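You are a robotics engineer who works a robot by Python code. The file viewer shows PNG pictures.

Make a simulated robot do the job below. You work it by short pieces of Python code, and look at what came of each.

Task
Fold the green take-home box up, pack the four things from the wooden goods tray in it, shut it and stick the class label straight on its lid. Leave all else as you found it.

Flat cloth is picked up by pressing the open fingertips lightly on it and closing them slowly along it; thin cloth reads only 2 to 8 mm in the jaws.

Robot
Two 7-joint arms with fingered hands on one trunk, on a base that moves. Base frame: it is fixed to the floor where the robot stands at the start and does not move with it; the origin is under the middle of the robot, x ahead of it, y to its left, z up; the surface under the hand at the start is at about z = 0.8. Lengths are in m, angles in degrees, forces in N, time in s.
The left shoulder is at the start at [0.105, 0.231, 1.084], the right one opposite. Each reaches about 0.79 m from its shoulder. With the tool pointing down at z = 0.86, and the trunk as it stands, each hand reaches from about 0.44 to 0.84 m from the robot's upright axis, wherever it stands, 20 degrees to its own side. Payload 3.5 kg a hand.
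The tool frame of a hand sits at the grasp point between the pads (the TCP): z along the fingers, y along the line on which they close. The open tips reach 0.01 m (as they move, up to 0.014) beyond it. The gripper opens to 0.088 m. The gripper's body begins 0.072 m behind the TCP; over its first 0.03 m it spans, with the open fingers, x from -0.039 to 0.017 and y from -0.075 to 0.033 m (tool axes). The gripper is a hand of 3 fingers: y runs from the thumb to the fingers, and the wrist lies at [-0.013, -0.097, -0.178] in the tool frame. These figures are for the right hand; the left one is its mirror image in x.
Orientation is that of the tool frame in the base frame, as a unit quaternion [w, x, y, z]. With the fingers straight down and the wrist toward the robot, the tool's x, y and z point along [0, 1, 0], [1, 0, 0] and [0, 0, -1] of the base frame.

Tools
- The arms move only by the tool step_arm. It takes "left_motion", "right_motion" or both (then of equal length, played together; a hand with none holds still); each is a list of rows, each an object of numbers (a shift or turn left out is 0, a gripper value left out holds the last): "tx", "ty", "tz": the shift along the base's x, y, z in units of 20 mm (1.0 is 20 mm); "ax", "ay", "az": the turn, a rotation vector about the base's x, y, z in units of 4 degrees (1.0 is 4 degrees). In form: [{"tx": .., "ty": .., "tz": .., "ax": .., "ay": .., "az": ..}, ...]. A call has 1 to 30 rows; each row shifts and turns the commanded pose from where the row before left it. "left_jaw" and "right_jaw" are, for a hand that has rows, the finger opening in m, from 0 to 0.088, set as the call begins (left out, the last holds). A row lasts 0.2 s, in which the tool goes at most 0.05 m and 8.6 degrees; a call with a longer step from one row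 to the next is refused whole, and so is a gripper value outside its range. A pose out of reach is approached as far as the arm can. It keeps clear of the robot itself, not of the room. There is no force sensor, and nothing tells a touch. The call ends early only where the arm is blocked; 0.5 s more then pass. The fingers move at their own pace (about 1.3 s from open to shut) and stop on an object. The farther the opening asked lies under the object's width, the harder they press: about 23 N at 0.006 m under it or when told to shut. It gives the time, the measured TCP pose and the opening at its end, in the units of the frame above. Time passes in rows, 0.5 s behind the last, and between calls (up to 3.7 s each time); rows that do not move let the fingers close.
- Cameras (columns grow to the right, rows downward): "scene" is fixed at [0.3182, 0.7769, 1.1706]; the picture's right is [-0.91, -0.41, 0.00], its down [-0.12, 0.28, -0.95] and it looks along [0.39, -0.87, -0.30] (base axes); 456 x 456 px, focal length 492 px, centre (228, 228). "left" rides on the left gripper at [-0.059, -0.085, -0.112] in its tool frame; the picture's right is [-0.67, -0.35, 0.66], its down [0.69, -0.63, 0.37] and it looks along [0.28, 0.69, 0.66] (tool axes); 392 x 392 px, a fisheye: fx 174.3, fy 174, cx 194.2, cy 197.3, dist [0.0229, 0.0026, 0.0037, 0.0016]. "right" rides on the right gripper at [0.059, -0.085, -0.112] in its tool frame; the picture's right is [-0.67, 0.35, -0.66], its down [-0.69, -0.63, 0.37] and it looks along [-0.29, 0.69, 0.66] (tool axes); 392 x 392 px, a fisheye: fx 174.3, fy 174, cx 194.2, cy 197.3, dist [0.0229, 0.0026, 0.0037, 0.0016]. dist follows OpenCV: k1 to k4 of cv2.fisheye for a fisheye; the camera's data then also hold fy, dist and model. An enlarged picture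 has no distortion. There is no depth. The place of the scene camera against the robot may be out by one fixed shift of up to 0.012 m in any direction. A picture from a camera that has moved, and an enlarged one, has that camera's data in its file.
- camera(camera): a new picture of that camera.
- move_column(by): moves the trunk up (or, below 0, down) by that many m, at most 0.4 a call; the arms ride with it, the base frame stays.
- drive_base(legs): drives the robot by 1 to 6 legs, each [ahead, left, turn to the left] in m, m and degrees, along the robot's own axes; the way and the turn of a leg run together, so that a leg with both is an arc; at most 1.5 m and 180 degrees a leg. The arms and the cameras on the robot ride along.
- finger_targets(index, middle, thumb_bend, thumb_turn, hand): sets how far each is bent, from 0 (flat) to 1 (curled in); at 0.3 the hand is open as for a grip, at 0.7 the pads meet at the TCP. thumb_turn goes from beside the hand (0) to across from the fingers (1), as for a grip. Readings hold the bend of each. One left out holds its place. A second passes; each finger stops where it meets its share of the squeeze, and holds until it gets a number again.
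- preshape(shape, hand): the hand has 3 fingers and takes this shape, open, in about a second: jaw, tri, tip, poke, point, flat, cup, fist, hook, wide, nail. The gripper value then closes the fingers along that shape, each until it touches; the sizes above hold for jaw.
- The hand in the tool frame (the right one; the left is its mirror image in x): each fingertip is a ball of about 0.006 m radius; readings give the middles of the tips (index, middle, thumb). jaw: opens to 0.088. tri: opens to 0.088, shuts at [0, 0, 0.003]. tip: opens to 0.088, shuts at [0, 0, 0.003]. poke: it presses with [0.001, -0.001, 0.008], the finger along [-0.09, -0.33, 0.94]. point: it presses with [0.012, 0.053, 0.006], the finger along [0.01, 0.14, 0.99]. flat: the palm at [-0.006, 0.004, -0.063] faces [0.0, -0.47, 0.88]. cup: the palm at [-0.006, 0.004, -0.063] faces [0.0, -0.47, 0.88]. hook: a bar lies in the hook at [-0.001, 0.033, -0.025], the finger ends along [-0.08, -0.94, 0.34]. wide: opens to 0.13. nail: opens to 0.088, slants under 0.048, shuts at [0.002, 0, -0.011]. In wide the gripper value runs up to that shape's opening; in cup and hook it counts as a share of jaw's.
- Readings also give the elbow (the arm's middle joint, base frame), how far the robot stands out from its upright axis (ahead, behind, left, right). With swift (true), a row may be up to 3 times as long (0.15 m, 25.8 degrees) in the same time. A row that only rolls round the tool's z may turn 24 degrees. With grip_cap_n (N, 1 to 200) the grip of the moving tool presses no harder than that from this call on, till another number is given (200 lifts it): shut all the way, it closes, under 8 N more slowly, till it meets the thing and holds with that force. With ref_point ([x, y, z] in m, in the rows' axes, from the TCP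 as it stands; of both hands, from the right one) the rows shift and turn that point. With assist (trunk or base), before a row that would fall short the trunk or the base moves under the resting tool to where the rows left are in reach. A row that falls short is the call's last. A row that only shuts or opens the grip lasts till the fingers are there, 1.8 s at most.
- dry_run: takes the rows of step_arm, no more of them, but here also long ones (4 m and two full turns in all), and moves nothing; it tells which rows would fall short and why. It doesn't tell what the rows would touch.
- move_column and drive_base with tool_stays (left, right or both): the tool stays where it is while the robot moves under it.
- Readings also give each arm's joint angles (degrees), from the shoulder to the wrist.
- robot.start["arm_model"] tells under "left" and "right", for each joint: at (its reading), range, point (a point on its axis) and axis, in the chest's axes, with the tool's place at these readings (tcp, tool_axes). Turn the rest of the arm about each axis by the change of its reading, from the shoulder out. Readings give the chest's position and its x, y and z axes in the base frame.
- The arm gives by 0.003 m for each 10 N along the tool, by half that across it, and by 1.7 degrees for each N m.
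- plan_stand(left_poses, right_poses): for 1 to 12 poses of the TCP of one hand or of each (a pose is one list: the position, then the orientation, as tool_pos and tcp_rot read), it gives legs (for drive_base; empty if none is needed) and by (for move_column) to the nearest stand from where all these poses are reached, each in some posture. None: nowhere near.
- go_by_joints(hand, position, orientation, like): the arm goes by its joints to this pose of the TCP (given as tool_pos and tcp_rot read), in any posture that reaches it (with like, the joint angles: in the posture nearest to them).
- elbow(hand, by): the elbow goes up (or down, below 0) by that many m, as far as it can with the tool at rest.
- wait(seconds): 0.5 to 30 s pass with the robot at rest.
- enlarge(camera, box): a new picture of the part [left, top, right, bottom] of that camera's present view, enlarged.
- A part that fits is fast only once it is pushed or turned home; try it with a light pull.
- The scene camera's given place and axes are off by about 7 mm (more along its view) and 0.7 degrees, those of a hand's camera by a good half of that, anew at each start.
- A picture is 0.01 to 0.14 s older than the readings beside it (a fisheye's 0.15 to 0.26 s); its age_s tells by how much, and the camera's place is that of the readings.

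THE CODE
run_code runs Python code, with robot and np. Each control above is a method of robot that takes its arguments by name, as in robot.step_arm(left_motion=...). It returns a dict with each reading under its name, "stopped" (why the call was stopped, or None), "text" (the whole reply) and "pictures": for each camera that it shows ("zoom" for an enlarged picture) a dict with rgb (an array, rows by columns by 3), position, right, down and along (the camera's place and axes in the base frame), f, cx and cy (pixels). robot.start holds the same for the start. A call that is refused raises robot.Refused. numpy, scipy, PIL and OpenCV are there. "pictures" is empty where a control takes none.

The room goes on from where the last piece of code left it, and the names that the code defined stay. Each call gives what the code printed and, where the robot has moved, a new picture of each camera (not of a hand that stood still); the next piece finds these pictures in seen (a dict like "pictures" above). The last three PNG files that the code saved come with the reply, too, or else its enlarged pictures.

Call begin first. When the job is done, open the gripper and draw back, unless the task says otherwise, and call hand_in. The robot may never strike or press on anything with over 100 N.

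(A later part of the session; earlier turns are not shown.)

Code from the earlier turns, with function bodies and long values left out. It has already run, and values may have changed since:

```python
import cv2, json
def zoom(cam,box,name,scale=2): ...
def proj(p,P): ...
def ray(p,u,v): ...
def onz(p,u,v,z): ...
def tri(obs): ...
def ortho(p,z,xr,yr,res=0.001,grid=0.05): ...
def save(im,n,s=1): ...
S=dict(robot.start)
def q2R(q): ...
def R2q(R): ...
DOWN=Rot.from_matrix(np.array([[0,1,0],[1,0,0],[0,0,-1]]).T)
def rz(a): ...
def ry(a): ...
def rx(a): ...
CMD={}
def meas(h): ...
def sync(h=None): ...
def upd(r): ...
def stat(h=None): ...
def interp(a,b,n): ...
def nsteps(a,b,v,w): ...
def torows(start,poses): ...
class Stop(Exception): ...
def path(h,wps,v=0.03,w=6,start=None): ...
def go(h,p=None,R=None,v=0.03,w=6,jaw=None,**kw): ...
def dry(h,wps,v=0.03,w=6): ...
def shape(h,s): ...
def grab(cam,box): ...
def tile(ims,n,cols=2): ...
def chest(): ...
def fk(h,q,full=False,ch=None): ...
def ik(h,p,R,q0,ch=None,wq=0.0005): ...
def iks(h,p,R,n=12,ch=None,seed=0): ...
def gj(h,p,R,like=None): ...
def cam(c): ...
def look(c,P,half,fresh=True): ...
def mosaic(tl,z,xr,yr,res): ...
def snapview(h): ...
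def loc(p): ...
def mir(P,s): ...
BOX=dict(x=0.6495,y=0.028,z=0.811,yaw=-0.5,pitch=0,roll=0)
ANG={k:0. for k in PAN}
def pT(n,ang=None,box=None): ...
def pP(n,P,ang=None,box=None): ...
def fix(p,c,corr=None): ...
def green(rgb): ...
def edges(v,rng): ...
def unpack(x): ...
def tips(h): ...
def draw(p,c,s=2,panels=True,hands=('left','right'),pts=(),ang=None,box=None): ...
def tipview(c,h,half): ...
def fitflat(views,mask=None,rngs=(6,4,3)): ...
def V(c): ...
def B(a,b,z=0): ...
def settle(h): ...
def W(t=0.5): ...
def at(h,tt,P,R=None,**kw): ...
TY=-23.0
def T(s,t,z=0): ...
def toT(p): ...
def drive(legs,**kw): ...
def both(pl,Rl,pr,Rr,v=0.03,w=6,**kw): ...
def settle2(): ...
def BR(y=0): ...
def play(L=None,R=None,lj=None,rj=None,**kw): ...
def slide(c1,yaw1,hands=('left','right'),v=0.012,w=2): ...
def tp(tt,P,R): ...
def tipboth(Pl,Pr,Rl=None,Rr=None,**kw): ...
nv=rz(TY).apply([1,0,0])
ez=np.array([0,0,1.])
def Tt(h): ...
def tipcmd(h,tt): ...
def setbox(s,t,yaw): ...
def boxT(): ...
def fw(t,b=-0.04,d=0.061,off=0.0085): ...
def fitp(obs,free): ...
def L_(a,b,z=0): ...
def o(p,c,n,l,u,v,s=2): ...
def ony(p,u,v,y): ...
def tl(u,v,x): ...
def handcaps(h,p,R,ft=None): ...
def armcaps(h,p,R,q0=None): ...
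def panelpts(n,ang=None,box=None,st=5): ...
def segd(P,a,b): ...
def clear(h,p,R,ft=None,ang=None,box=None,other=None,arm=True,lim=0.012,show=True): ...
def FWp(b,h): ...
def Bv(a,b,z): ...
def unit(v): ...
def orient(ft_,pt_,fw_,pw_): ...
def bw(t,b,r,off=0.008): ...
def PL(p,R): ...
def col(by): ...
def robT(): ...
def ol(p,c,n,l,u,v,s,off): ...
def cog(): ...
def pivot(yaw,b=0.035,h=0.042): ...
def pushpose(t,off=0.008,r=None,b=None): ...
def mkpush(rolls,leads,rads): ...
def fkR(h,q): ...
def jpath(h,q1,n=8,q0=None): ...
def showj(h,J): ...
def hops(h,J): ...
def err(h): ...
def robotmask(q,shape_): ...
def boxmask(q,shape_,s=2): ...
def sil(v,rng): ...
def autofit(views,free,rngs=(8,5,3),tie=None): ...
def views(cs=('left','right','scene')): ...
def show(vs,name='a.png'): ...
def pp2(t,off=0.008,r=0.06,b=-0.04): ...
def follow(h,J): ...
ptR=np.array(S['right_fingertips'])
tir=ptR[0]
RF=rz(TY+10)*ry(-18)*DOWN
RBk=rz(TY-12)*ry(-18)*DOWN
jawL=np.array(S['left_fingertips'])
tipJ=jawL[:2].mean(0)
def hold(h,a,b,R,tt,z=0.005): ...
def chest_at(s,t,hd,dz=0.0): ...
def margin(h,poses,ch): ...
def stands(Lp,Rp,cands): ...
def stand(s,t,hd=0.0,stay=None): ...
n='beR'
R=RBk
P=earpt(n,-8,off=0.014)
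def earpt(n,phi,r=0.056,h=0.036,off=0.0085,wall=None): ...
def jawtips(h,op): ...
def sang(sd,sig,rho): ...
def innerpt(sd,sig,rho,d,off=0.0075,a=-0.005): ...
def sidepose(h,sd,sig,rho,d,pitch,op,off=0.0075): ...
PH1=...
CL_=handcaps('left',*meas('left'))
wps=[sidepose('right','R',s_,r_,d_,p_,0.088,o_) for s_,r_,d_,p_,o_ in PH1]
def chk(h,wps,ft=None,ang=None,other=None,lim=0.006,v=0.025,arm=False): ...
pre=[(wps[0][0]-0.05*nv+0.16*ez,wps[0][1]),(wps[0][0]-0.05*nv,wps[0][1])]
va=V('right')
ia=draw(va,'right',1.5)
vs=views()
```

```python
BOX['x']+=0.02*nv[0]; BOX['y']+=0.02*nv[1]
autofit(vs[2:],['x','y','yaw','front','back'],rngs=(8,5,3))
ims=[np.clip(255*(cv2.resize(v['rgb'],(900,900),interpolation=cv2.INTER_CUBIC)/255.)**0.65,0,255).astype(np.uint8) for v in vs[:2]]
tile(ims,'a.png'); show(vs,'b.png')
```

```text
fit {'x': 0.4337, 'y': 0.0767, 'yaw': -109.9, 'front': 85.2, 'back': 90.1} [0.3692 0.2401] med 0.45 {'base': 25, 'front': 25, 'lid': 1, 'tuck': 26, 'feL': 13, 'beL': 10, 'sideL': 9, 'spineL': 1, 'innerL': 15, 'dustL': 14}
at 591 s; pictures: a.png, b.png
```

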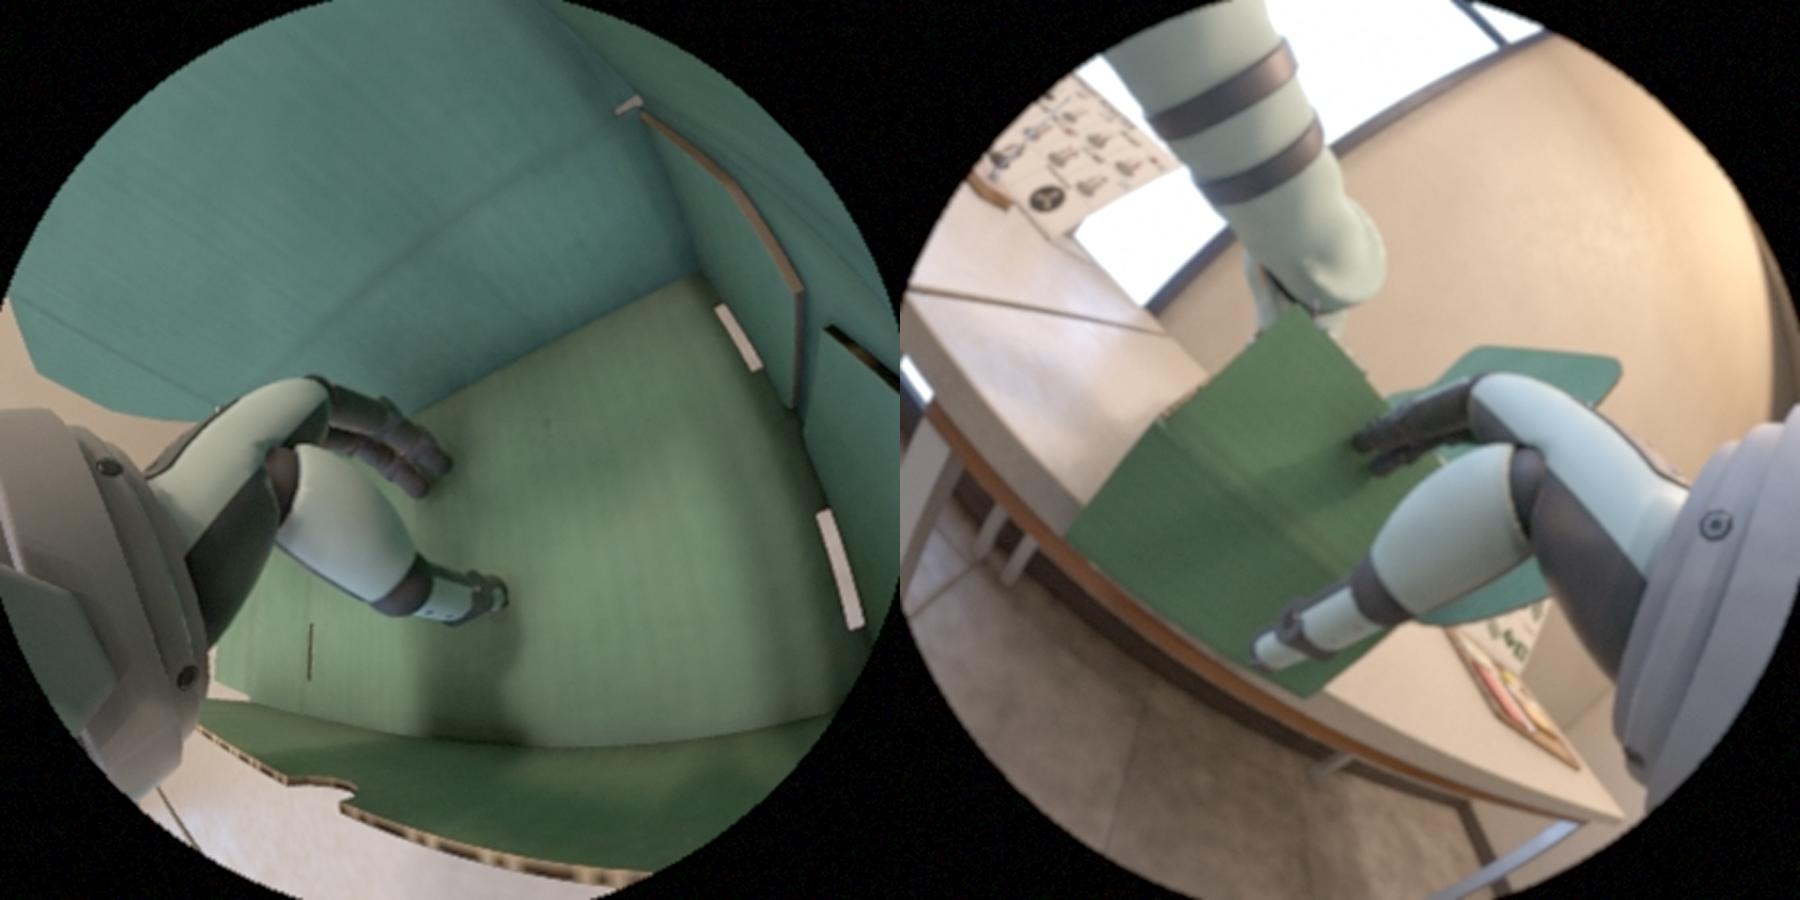

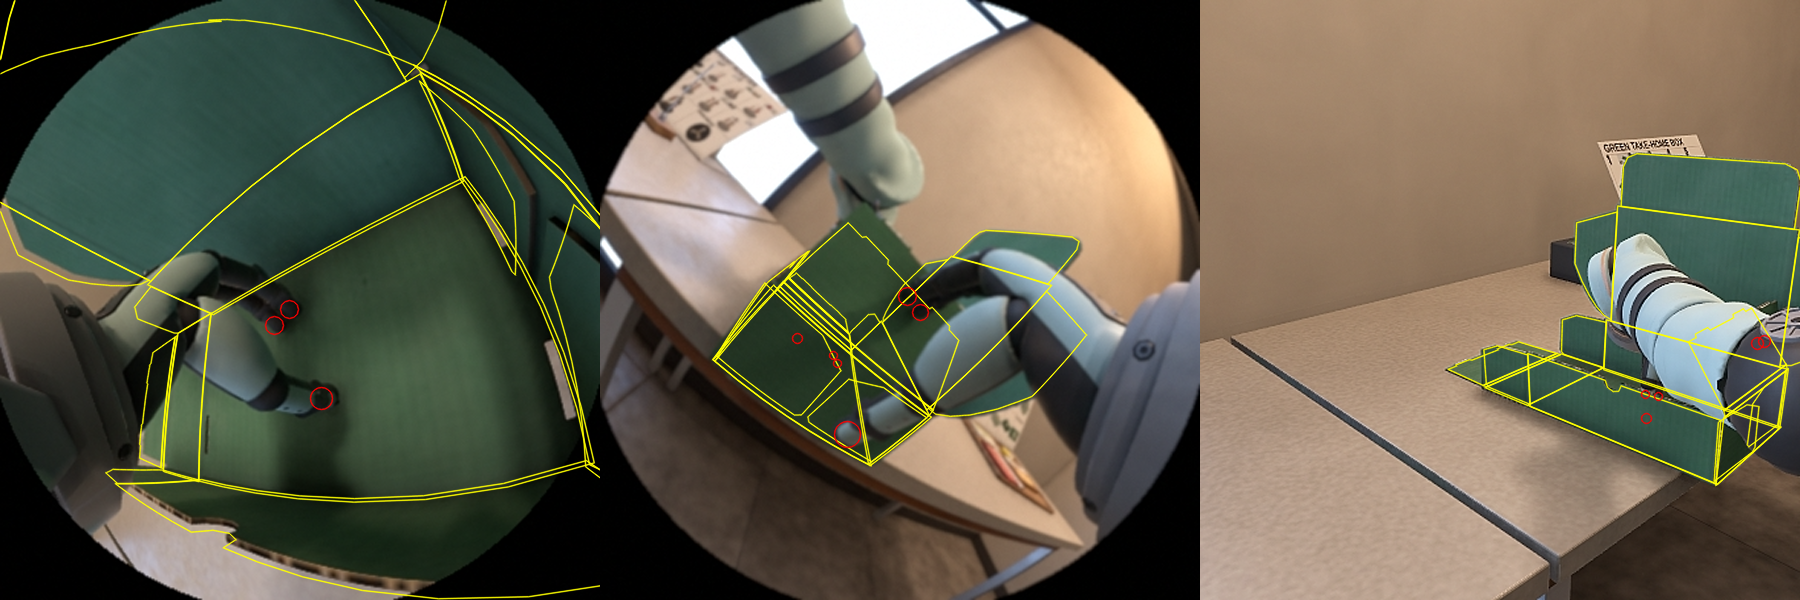

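```python
def gam(im,g=0.65,sz=None):
    if sz: im=cv2.resize(im,(sz,sz),interpolation=cv2.INTER_CUBIC)
    return np.clip(255*(im/255.)**g,0,255).astype(np.uint8)
sc_=900/392
ob=[ol(vs[1],'right',n,l,u,v,sc_,(0,0)) for n,l,u,v in [('sideR',(-79.5,-122.5,-3),165,540),('sideR',(-79.5,-195.7,-3),258,425),('innerR',(-72.8,-274,-3),398,305),('sideR',(79.5,-122.5,-3),405,697)]]
fitp(ob,['sideR','innerR','z'])
BOX['z']=0.8015
tile([gam(grab('left',[225,5,305,85])['rgb'],sz=600),gam(grab('scene',[396,200,456,260])['rgb'],sz=600),gam(grab('right',[200,130,330,260])['rgb'],sz=600)],'a.png',3)
```

```text
{'sideR': 89.364, 'innerR': -4.4814, 'z': 0.8027} res mm [1.1 1.  1.7 2.5]
at 591 s; pictures: a.png
```

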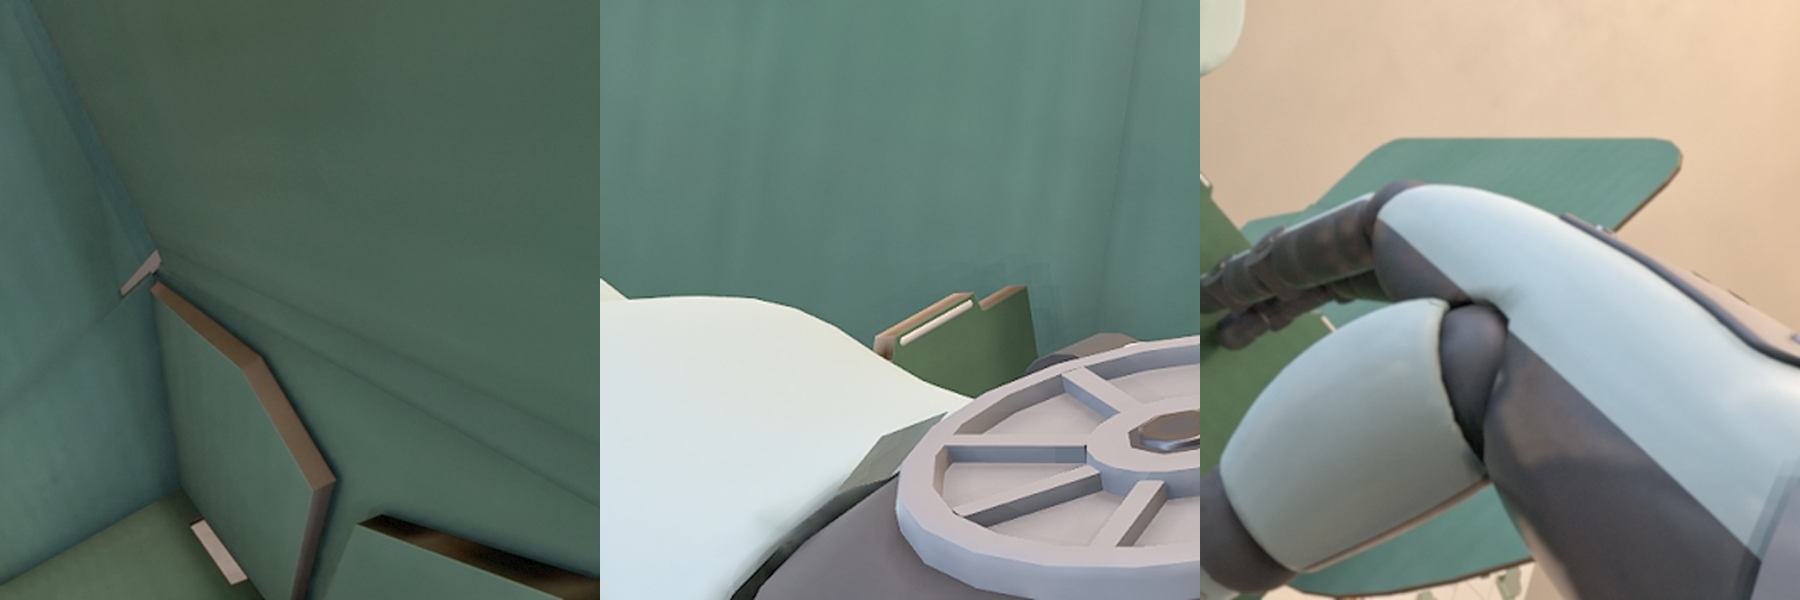

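```python
def errT(h): return np.round(rz(-TY).apply(meas(h)[0]-CMD[h][0])*1000,1)
c0=CMD['right'][0].copy(); ims=[]
for ds,dz in [(0,0),(0,0.005),(-0.005,0.007),(-0.012,0.009),(-0.02,0.01)]:
    go('right',c0+ds*nv+dz*ez,v=0.005); print(ds,dz,errT('right'),S['right_fingertips'][:2],np.round(toT(tips('right')[0]),4))
    ims.append(gam(cam('right')['rgb'][90:330,50:290],sz=480))
tile(ims,'a.png',3)
```

```text
0 0 [-7.4 -0.8  4.3] [[0.005, 0.0476, 0.0032], [-0.0088, 0.0472, 0.0031]] [0.2519 0.2452 0.1282]
0 0.005 [-7.3 -0.6  3.7] [[0.0051, 0.0477, 0.0023], [-0.0101, 0.0483, 0.0043]] [0.2517 0.2454 0.133 ]
-0.005 0.007 [-3.3 -1.6 -0.3] [[0.0044, 0.0507, 0.0], [-0.0099, 0.049, 0.0039]] [0.2521 0.2434 0.1341]
-0.012 0.009 [-2.4 -2.6 -1.3] [[0.0053, 0.0475, 0.0034], [-0.0086, 0.0558, 0.0017]] [0.246  0.2434 0.13  ]
-0.02 0.01 [ 1.  -1.7 -0.3] [[0.0053, 0.0475, 0.0034], [-0.0089, 0.055, 0.0017]] [0.2415 0.2443 0.1319]
at 595 s; pictures: scene, right, a.png
```

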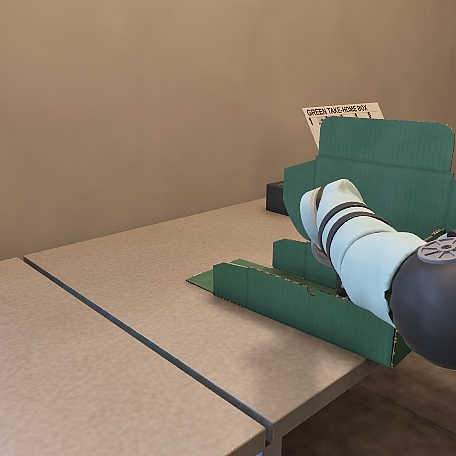

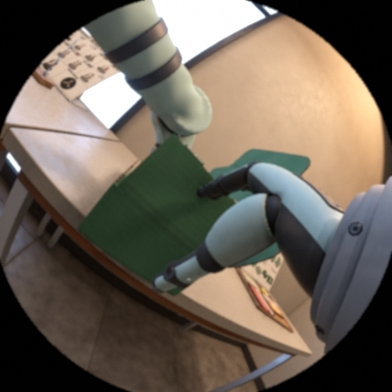

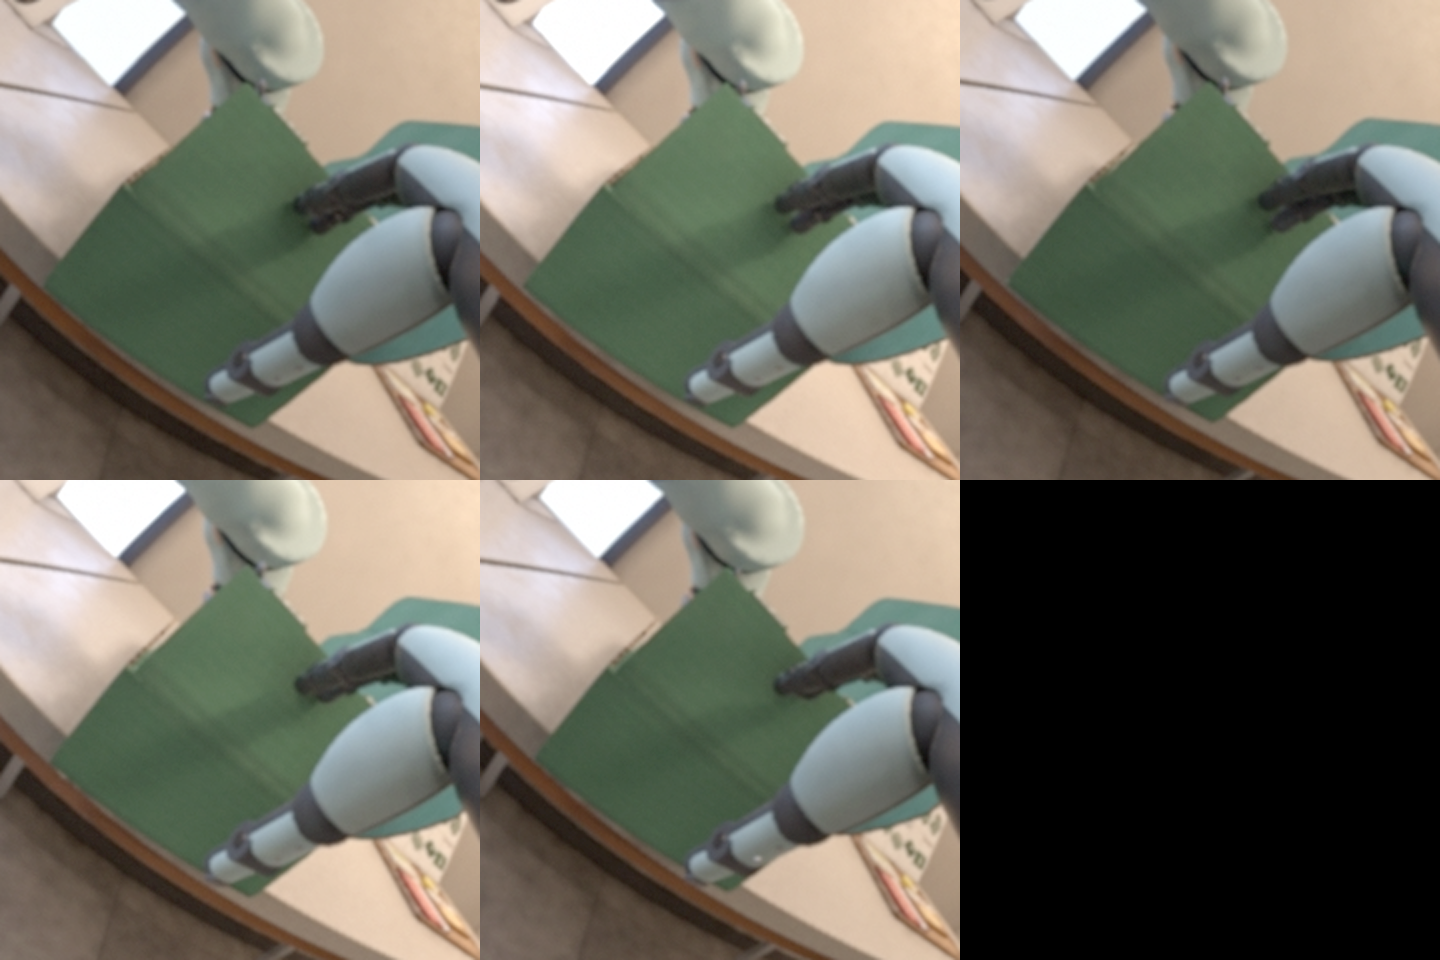

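```python
ANG.update(sang('R',80,16))
play(R=path('right',[sidepose('right','R',s_,16,0.055,p_,0.088,0.012) for s_,p_ in ((70,-45),(58,-50),(45,-52),(35,-52))],v=0.01,w=3))
go('right',CMD['right'][0]-0.03*nv+0.02*ez,v=0.01)
ANG.update(sang('R',48,8))
Rv=rz(BOX['yaw']+90+20)*ry(-5)*DOWN
go('right',B(0.12,-0.26,0.2),Rv,v=0.02); settle('right')
vs=views(); autofit(vs,['x','y','yaw','front','back','lid','sideR','innerR','dustR'],rngs=(10,7,4,3)); show(vs)
tile([gam(look('right',B(0.078,-0.12,0.09),50)['rgb'],sz=700),gam(grab('left',[225,5,305,85])['rgb'],sz=700)],'b.png')
```

```text
fit {'x': 0.4362, 'y': 0.0769, 'yaw': -110.4, 'front': 90.4, 'back': 94.0, 'lid': -5.9, 'sideR': 51.5, 'innerR': 3.3, 'dustR': 0.0} [0.3715 0.2412] med 0.49 {'base': 44, 'front': 30, 'back': 4, 'lid': 1, 'tuck': 26, 'feL': 13, 'beL': 11, 'sideL': 9, 'spineL': 1, 'innerL': 23, 'dustL': 16, 'feR': 7, 'beR': 13, 'sideR': 21, 'spineR': 14, 'innerR': 14}
at 603 s; pictures: scene, right, a.png, b.png
```

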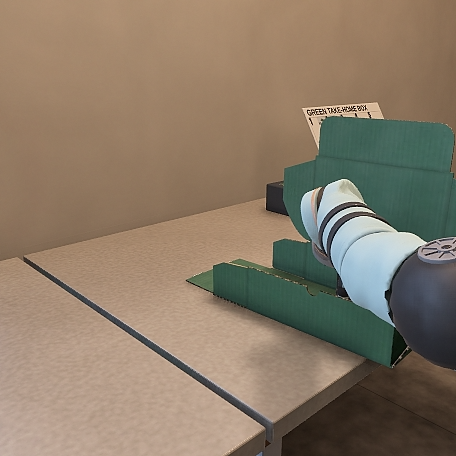

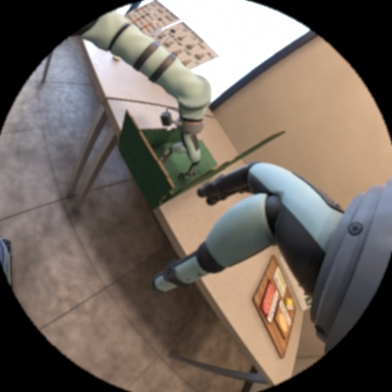

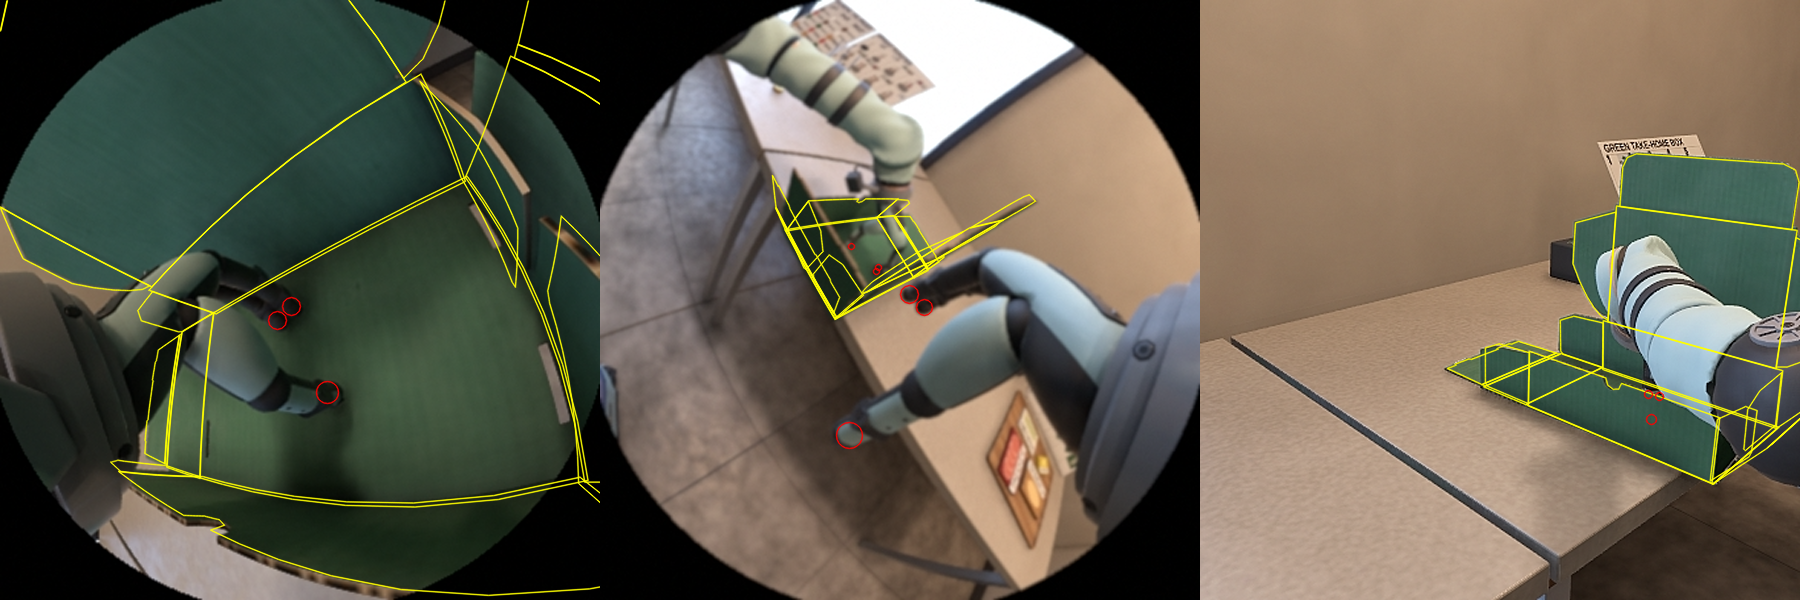

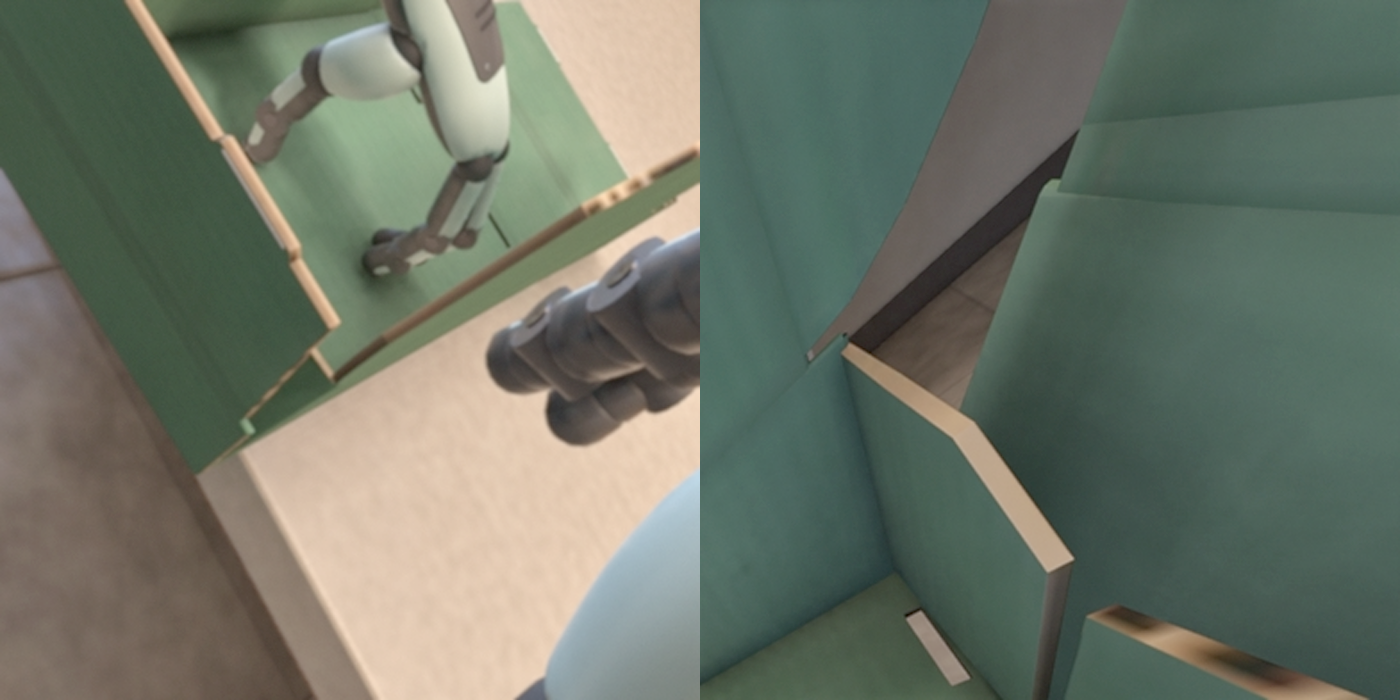

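```python
ANG.update(lid=0,back=90,front=89,sideR=56,spineR=6,innerR=6)
autofit(vs,['x','y','yaw','front','back','sideR'],rngs=(6,4,3))
Rn=rz(BOX['yaw']+90-25)*ry(-15)*DOWN; tj=jawtips('right',0.088)[:2].mean(0)
w=[(B(0.06,-0.30,0.22),Rn),(tp(tj,B(0.02,-0.2,0.19),Rn),Rn),(tp(tj,B(0.045,-0.095,0.19),Rn),Rn)]
chk('right',w+[(tp(tj,B(0.069,-0.095,0.19),Rn),Rn)],other=CL_,lim=0.012)
play(R=path('right',w,v=0.02)); settle('right')
at('right',tj,B(0.105,-0.095,0.187),v=0.006); print(errT('right'))
at('right',tj,B(0.045,-0.095,0.19),v=0.008); at('right',tj,B(0.0,-0.2,0.2),v=0.02)
ANG['back']=86
vs=views(); autofit(vs,['x','y','yaw','front','back','lid'],rngs=(8,5,3)); show(vs)
```

```text
fit {'x': 0.4368, 'y': 0.0771, 'yaw': -110.4, 'front': 90.7, 'back': 89.8, 'sideR': 63.6} [0.372  0.2417] med 0.59 {'base': 44, 'front': 30, 'back': 5, 'lid': 2, 'tuck': 27, 'feL': 13, 'beL': 11, 'sideL': 9, 'spineL': 1, 'innerL': 23, 'dustL': 15, 'feR': 5, 'beR': 10, 'sideR': 31, 'spineR': 1, 'innerR': 5, 'dustR': 1}
[0.236 0.189 0.18 ] right ik 0.00  [(-4, 'mid2', 'lid'), (-3, 'mid1', 'lid'), (-2, 'mid1', 'tuck'), (-1, 'mid2', 'tuck'), (0, 'mid1', 'dustR'), (0, 'mid2', 'dustR'), (9, 'idx2', 'lid')]
[ 0.3  0.  -0.3]
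fit {'x': 0.4334, 'y': 0.0753, 'yaw': -109.2, 'front': 89.5, 'back': 84.2, 'lid': -5.1} [0.3695 0.2386] med 0.66 {'base': 62, 'front': 53, 'back': 1, 'lid': 2, 'tuck': 43, 'feL': 15, 'beL': 14, 'sideL': 13, 'innerL': 13, 'dustL': 32, 'feR': 6, 'beR': 5, 'sideR': 25, 'spineR': 2, 'innerR': 5, 'dustR': 2}
at 614 s; pictures: scene, right, a.png
```

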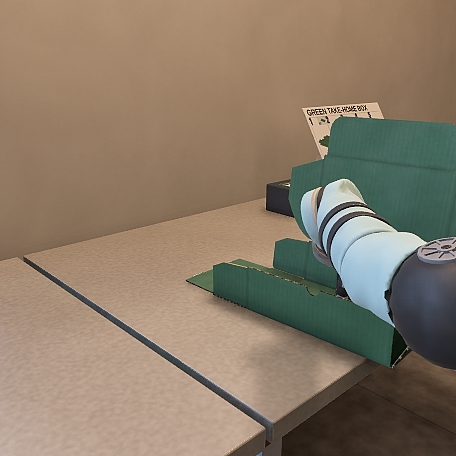

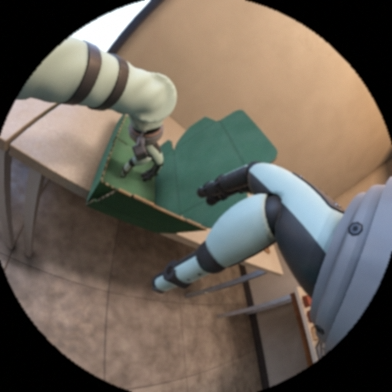

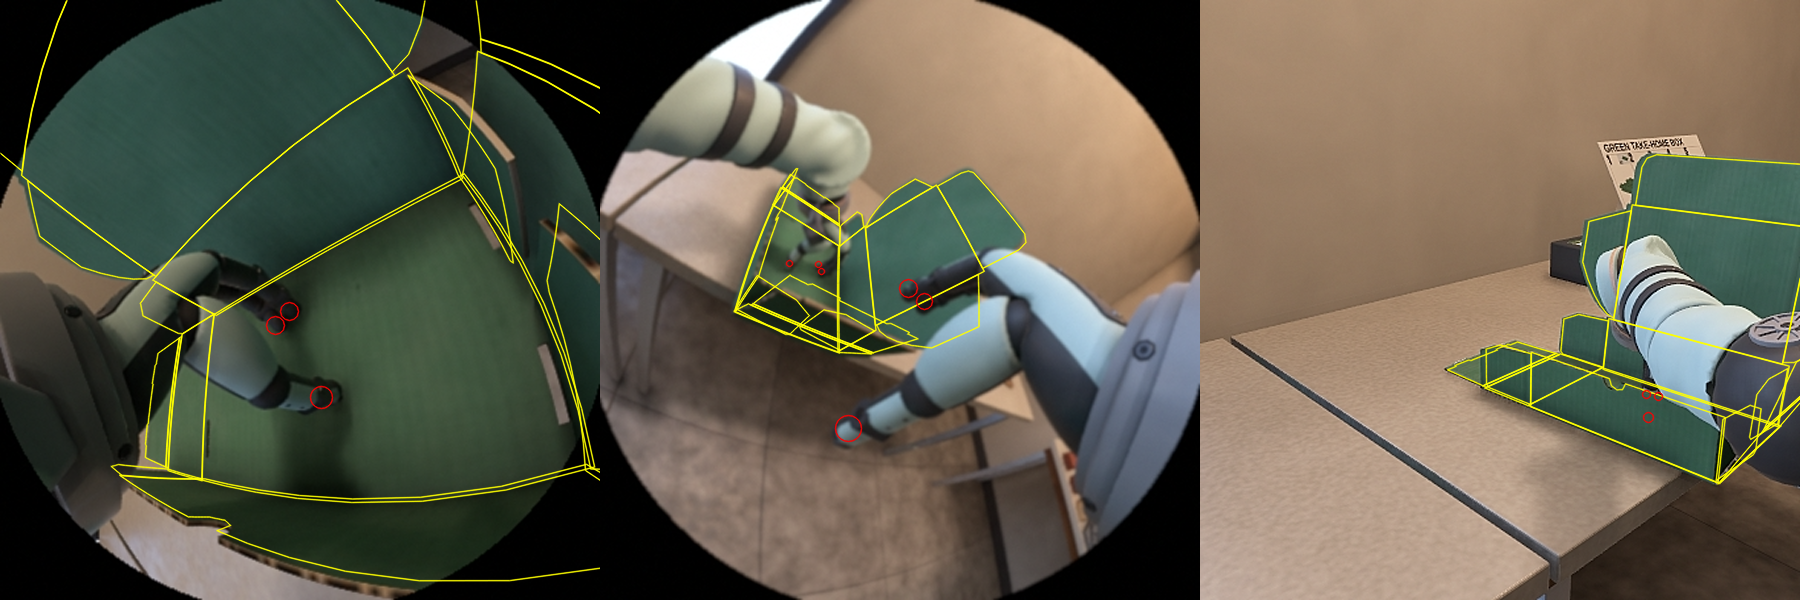

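```python
ANG.update(sang('R',60,6)); BOX['yaw']=-109.8
go('left',CMD['left'][0]-0.002*ez); print(errT('left'))
w0=sidepose('right','R',52,6,0.058,-50,0.088,0.016)
w=[(B(0.0,-0.29,0.2),w0[1]),w0]; chk('right',w,other=CL_,lim=0.008)
play(R=path('right',w,v=0.02)); settle('right')
def stepsR(lst,h='right',sd='R',lim=0.0075):
    for k in lst:
        go(h,*sidepose(h,sd,*k),v=0.006,w=3); e=errT(h); print(k[:3],e,np.round(np.array(S[h+'_fingertips'])[:,1:]*1000).tolist(),errT('left' if h=='right' else 'right'))
        if np.linalg.norm(e)>lim*1000: print('load'); break
stepsR([(s_,r_,0.058,p_,0.088) for s_,r_,p_ in [(65,8,-50),(78,12,-46),(88,14,-42),(90,20,-40),(90,27,-38),(90,35,-36),(90,45,-34),(90,55,-32)]])
ANG.update(sang('R',90,50)); vs=views(); show(vs)
```

```text
[-1.9  0.3  8.8]
(65, 8, 0.058) [-0.3 -1.9 -0.9] [[48.0, 3.0], [50.0, 3.0], [-50.0, 1.0]] [-1.8 -0.6  8.4]
(78, 12, 0.058) [-0.8 -1.4  0.2] [[48.0, 3.0], [50.0, 3.0], [-50.0, 1.0]] [-2.  -0.7  8.1]
(88, 14, 0.058) [-0.7 -1.9  0.2] [[48.0, 3.0], [50.0, 3.0], [-50.0, 1.0]] [-2.9 -1.   8.6]
(90, 20, 0.058) [-5.1 -0.7  2.8] [[46.0, 3.0], [45.0, 3.0], [-50.0, 1.0]] [-1.8 -1.5  7.9]
(90, 27, 0.058) [-8.6  0.5  5.6] [[46.0, 3.0], [45.0, 4.0], [-50.0, 1.0]] [-0.4 -1.6  9. ]
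load
at 627 s; pictures: scene, right, a.png
```

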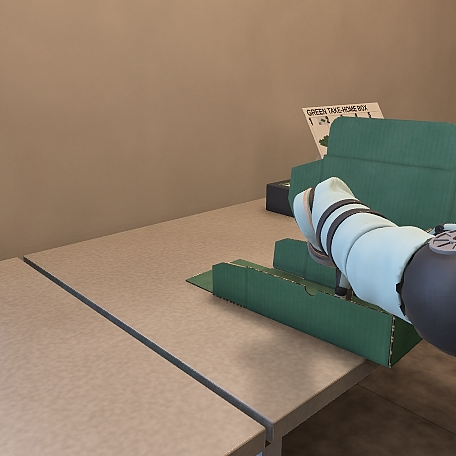

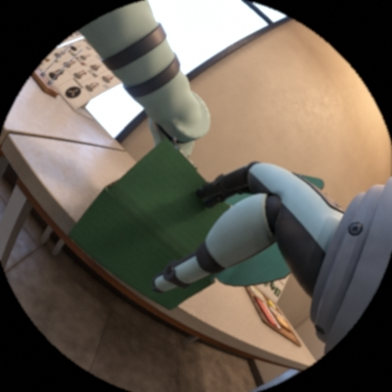

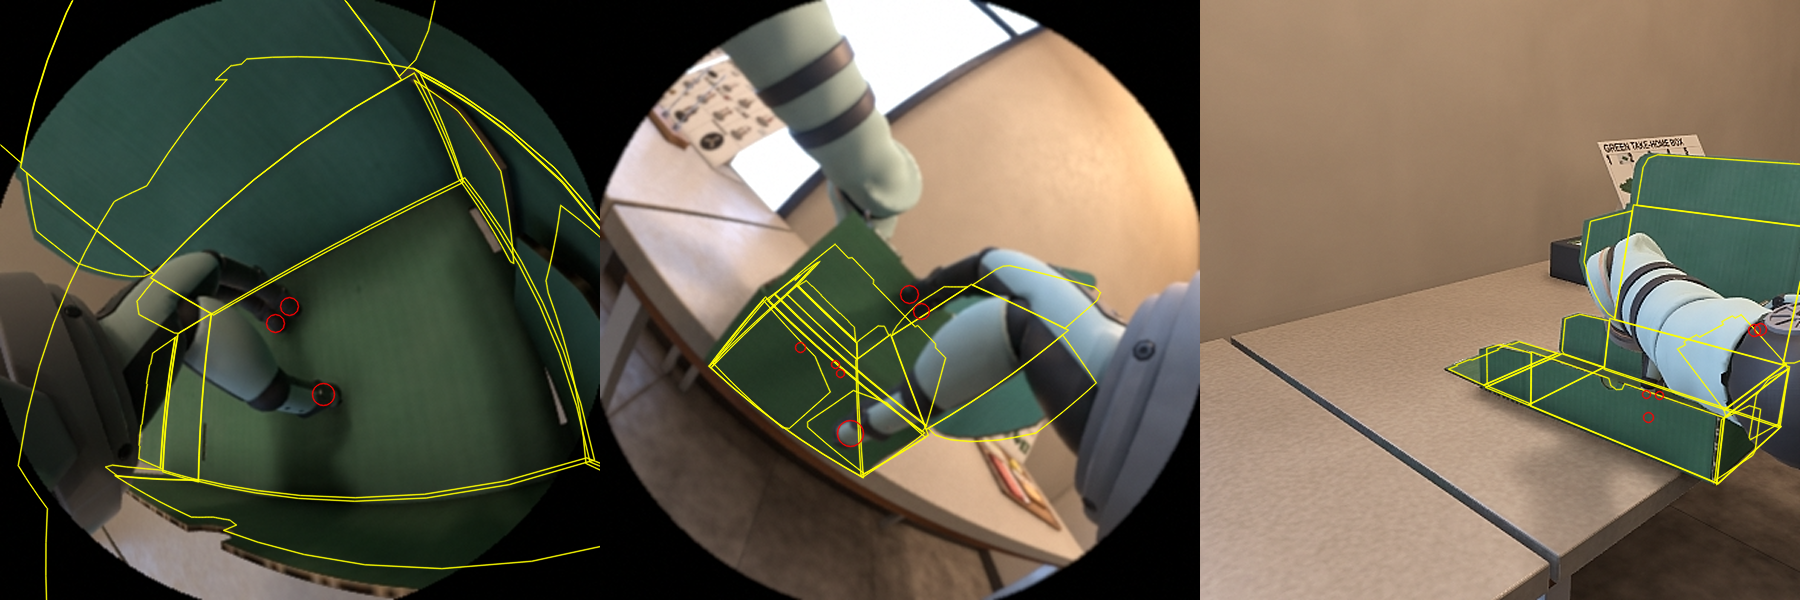

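```python
go('right',*sidepose('right','R',90,18,0.058,-40,0.088),v=0.006,w=3); print(errT('right'))
ANG.update(sang('R',90,15))
C=handcaps('left',*meas('left')); 
for c in C[-4:]: print(c[0],np.round(rz(-BOX['yaw']).apply(c[1]-B(0,0,0)),3),np.round(rz(-BOX['yaw']).apply(c[2]-B(0,0,0)),3))
c0=CMD['left']; r=upd(robot.elbow(hand='left',by=0.14)); print(r['text'][-300:]); print(errT('left'))
z=grab('scene',[326,200,456,330]); z2=grab('scene',[300,220,456,376])
tile([gam(z2['rgb'],sz=800),gam(look('right',pP('innerR',(-72,-272)),40)['rgb'],sz=800)],'a.png')
```

```text
[-5.   0.3  1.6]
palm [0.022 0.018 0.084] [-0.032 -0.002  0.114]
flange [-0.048 -0.003  0.131] [-0.061 -0.008  0.149]
wrist [-0.061 -0.008  0.149] [-0.091 -0.021  0.193]
cam [-0.05  -0.083  0.129] [-0.062 -0.073  0.142]

right_elbow: [-0.0926, 0.024, 1.11]
trunk travel left (down, up): [-0.153, 0.302]
robot x, y, heading: [-0.2245, 0.4433, -48.1]
stands out: [0.777, 0.256, 0.422, 0.302]
chest position: [-0.1981, 0.4124, 1.0708]
chest axes: [[0.6499, -0.7214, -0.2392], [0.743, 0.6693, 0.0], [0.1601, -0.1777, 0.971]]
[-0.2  0.5  9.7]
at 629 s; pictures: scene, right, a.png
```

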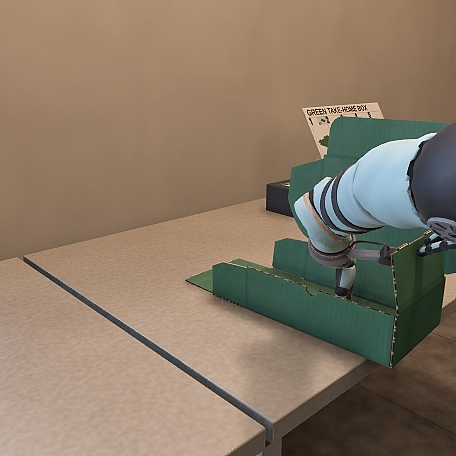

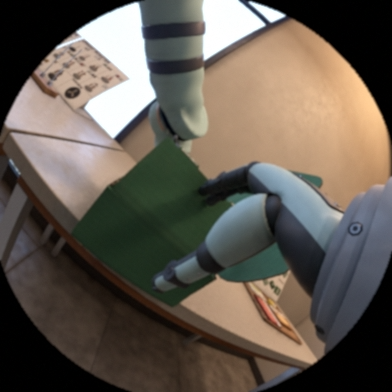

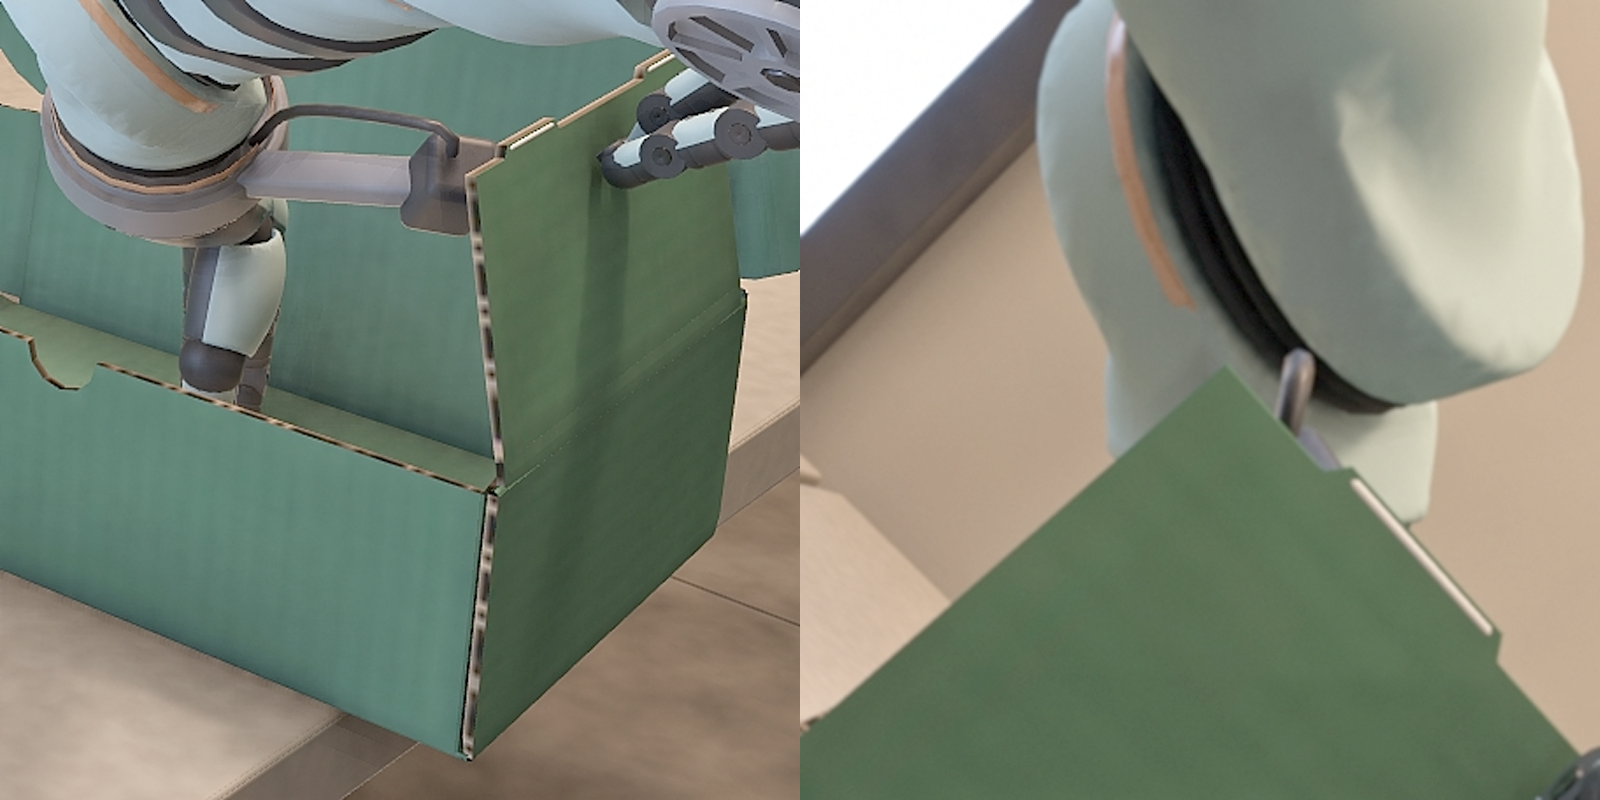

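```python
play(R=path('right',[sidepose('right','R',s_,8,0.058,p_,0.088,0.014) for s_,p_ in ((78,-45),(62,-48),(50,-48))],v=0.01,w=3))
ANG.update(sang('R',62,4))
go('left',CMD['left'][0]+0.11*ez,v=0.015); sync()
stand(-0.315,0.32,-24,'both')
vs=views(); autofit(vs,['x','y','yaw','front','back','lid','sideR'],rngs=(6,4,3))
RH=rz(BOX['yaw']+5)*DOWN; PH=tp(tipJ,B(0.028,0.05,0.005),RH)
dry('left',[(PH+0.11*ez,RH),(PH,RH)])
for r_ in (30,50,70,90,110): CL_=clear('left',PH,RH,jawL,sang('R',90,r_),lim=0.025,arm=False)
show(vs)
```

```text
None [-0.1664, 0.4166, -47.1]
robot T (array([-0.316,  0.318]), -24.1)
fit {'x': 0.4528, 'y': 0.0656, 'yaw': -110.2, 'front': 89.8, 'back': 83.1, 'lid': -1.1, 'sideR': 33.3} [0.3911 0.2373] med 0.7 {'base': 44, 'front': 52, 'tuck': 6, 'feL': 11, 'beL': 7, 'sideL': 8, 'innerL': 19, 'dustL': 3, 'feR': 14, 'sideR': 37, 'innerR': 9, 'dustR': 1}
left hand would fall short: row 2 (row 2: the arm is stretched; short by 0.012 m and 0.0 degrees; the last pose is in reach with the trunk moved by -0.1 m; with assist the robot looks for a place from which the rows are in reach)
left fingertips at the last pose, as now bent (base frame): [[0.485, 0.022, 0.803], [0.499, 0.018, 0.803], [0.505, 0.082, 0.804]]
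left ik 0.00  [(-4, 'idx2', 'base'), (-4, 'mid2', 'base'), (-4, 'th2', 'base'), (-2, 'idx2', 'table'), (-1, 'mid2', 'table'), (-1, 'th2', 'table'), (19, 'flange', 'front')]
left ik 0.00  [(-4, 'idx2', 'base'), (-4, 'mid2', 'base'), (-4, 'th2', 'base'), (-2, 'idx2', 'table'), (-1, 'mid2', 'table'), (-1, 'th2', 'table'), (19, 'flange', 'front')]
left ik 0.00  [(-4, 'idx2', 'base'), (-4, 'mid2', 'base'), (-4, 'th2', 'base'), (-2, 'idx2', 'table'), (-1, 'mid2', 'table'), (-1, 'th2', 'table'), (16, 'cam', 'innerR'), (19, 'flange', 'front')]
left ik 0.00  [(-4, 'idx2', 'base'), (-4, 'mid2', 'base'), (-4, 'th2', 'base'), (-2, 'idx2', 'table'), (-1, 'mid2', 'table'), (-1, 'th2', 'table'), (19, 'flange', 'front')]
left ik 0.00  [(-4, 'idx2', 'base'), (-4, 'mid2', 'base'), (-4, 'th2', 'base'), (-2, 'idx2', 'table'), (-1, 'mid2', 'table'), (-1, 'th2', 'table'), (19, 'flange', 'front')]
at 643 s; pictures: scene, right, left, a.png
```

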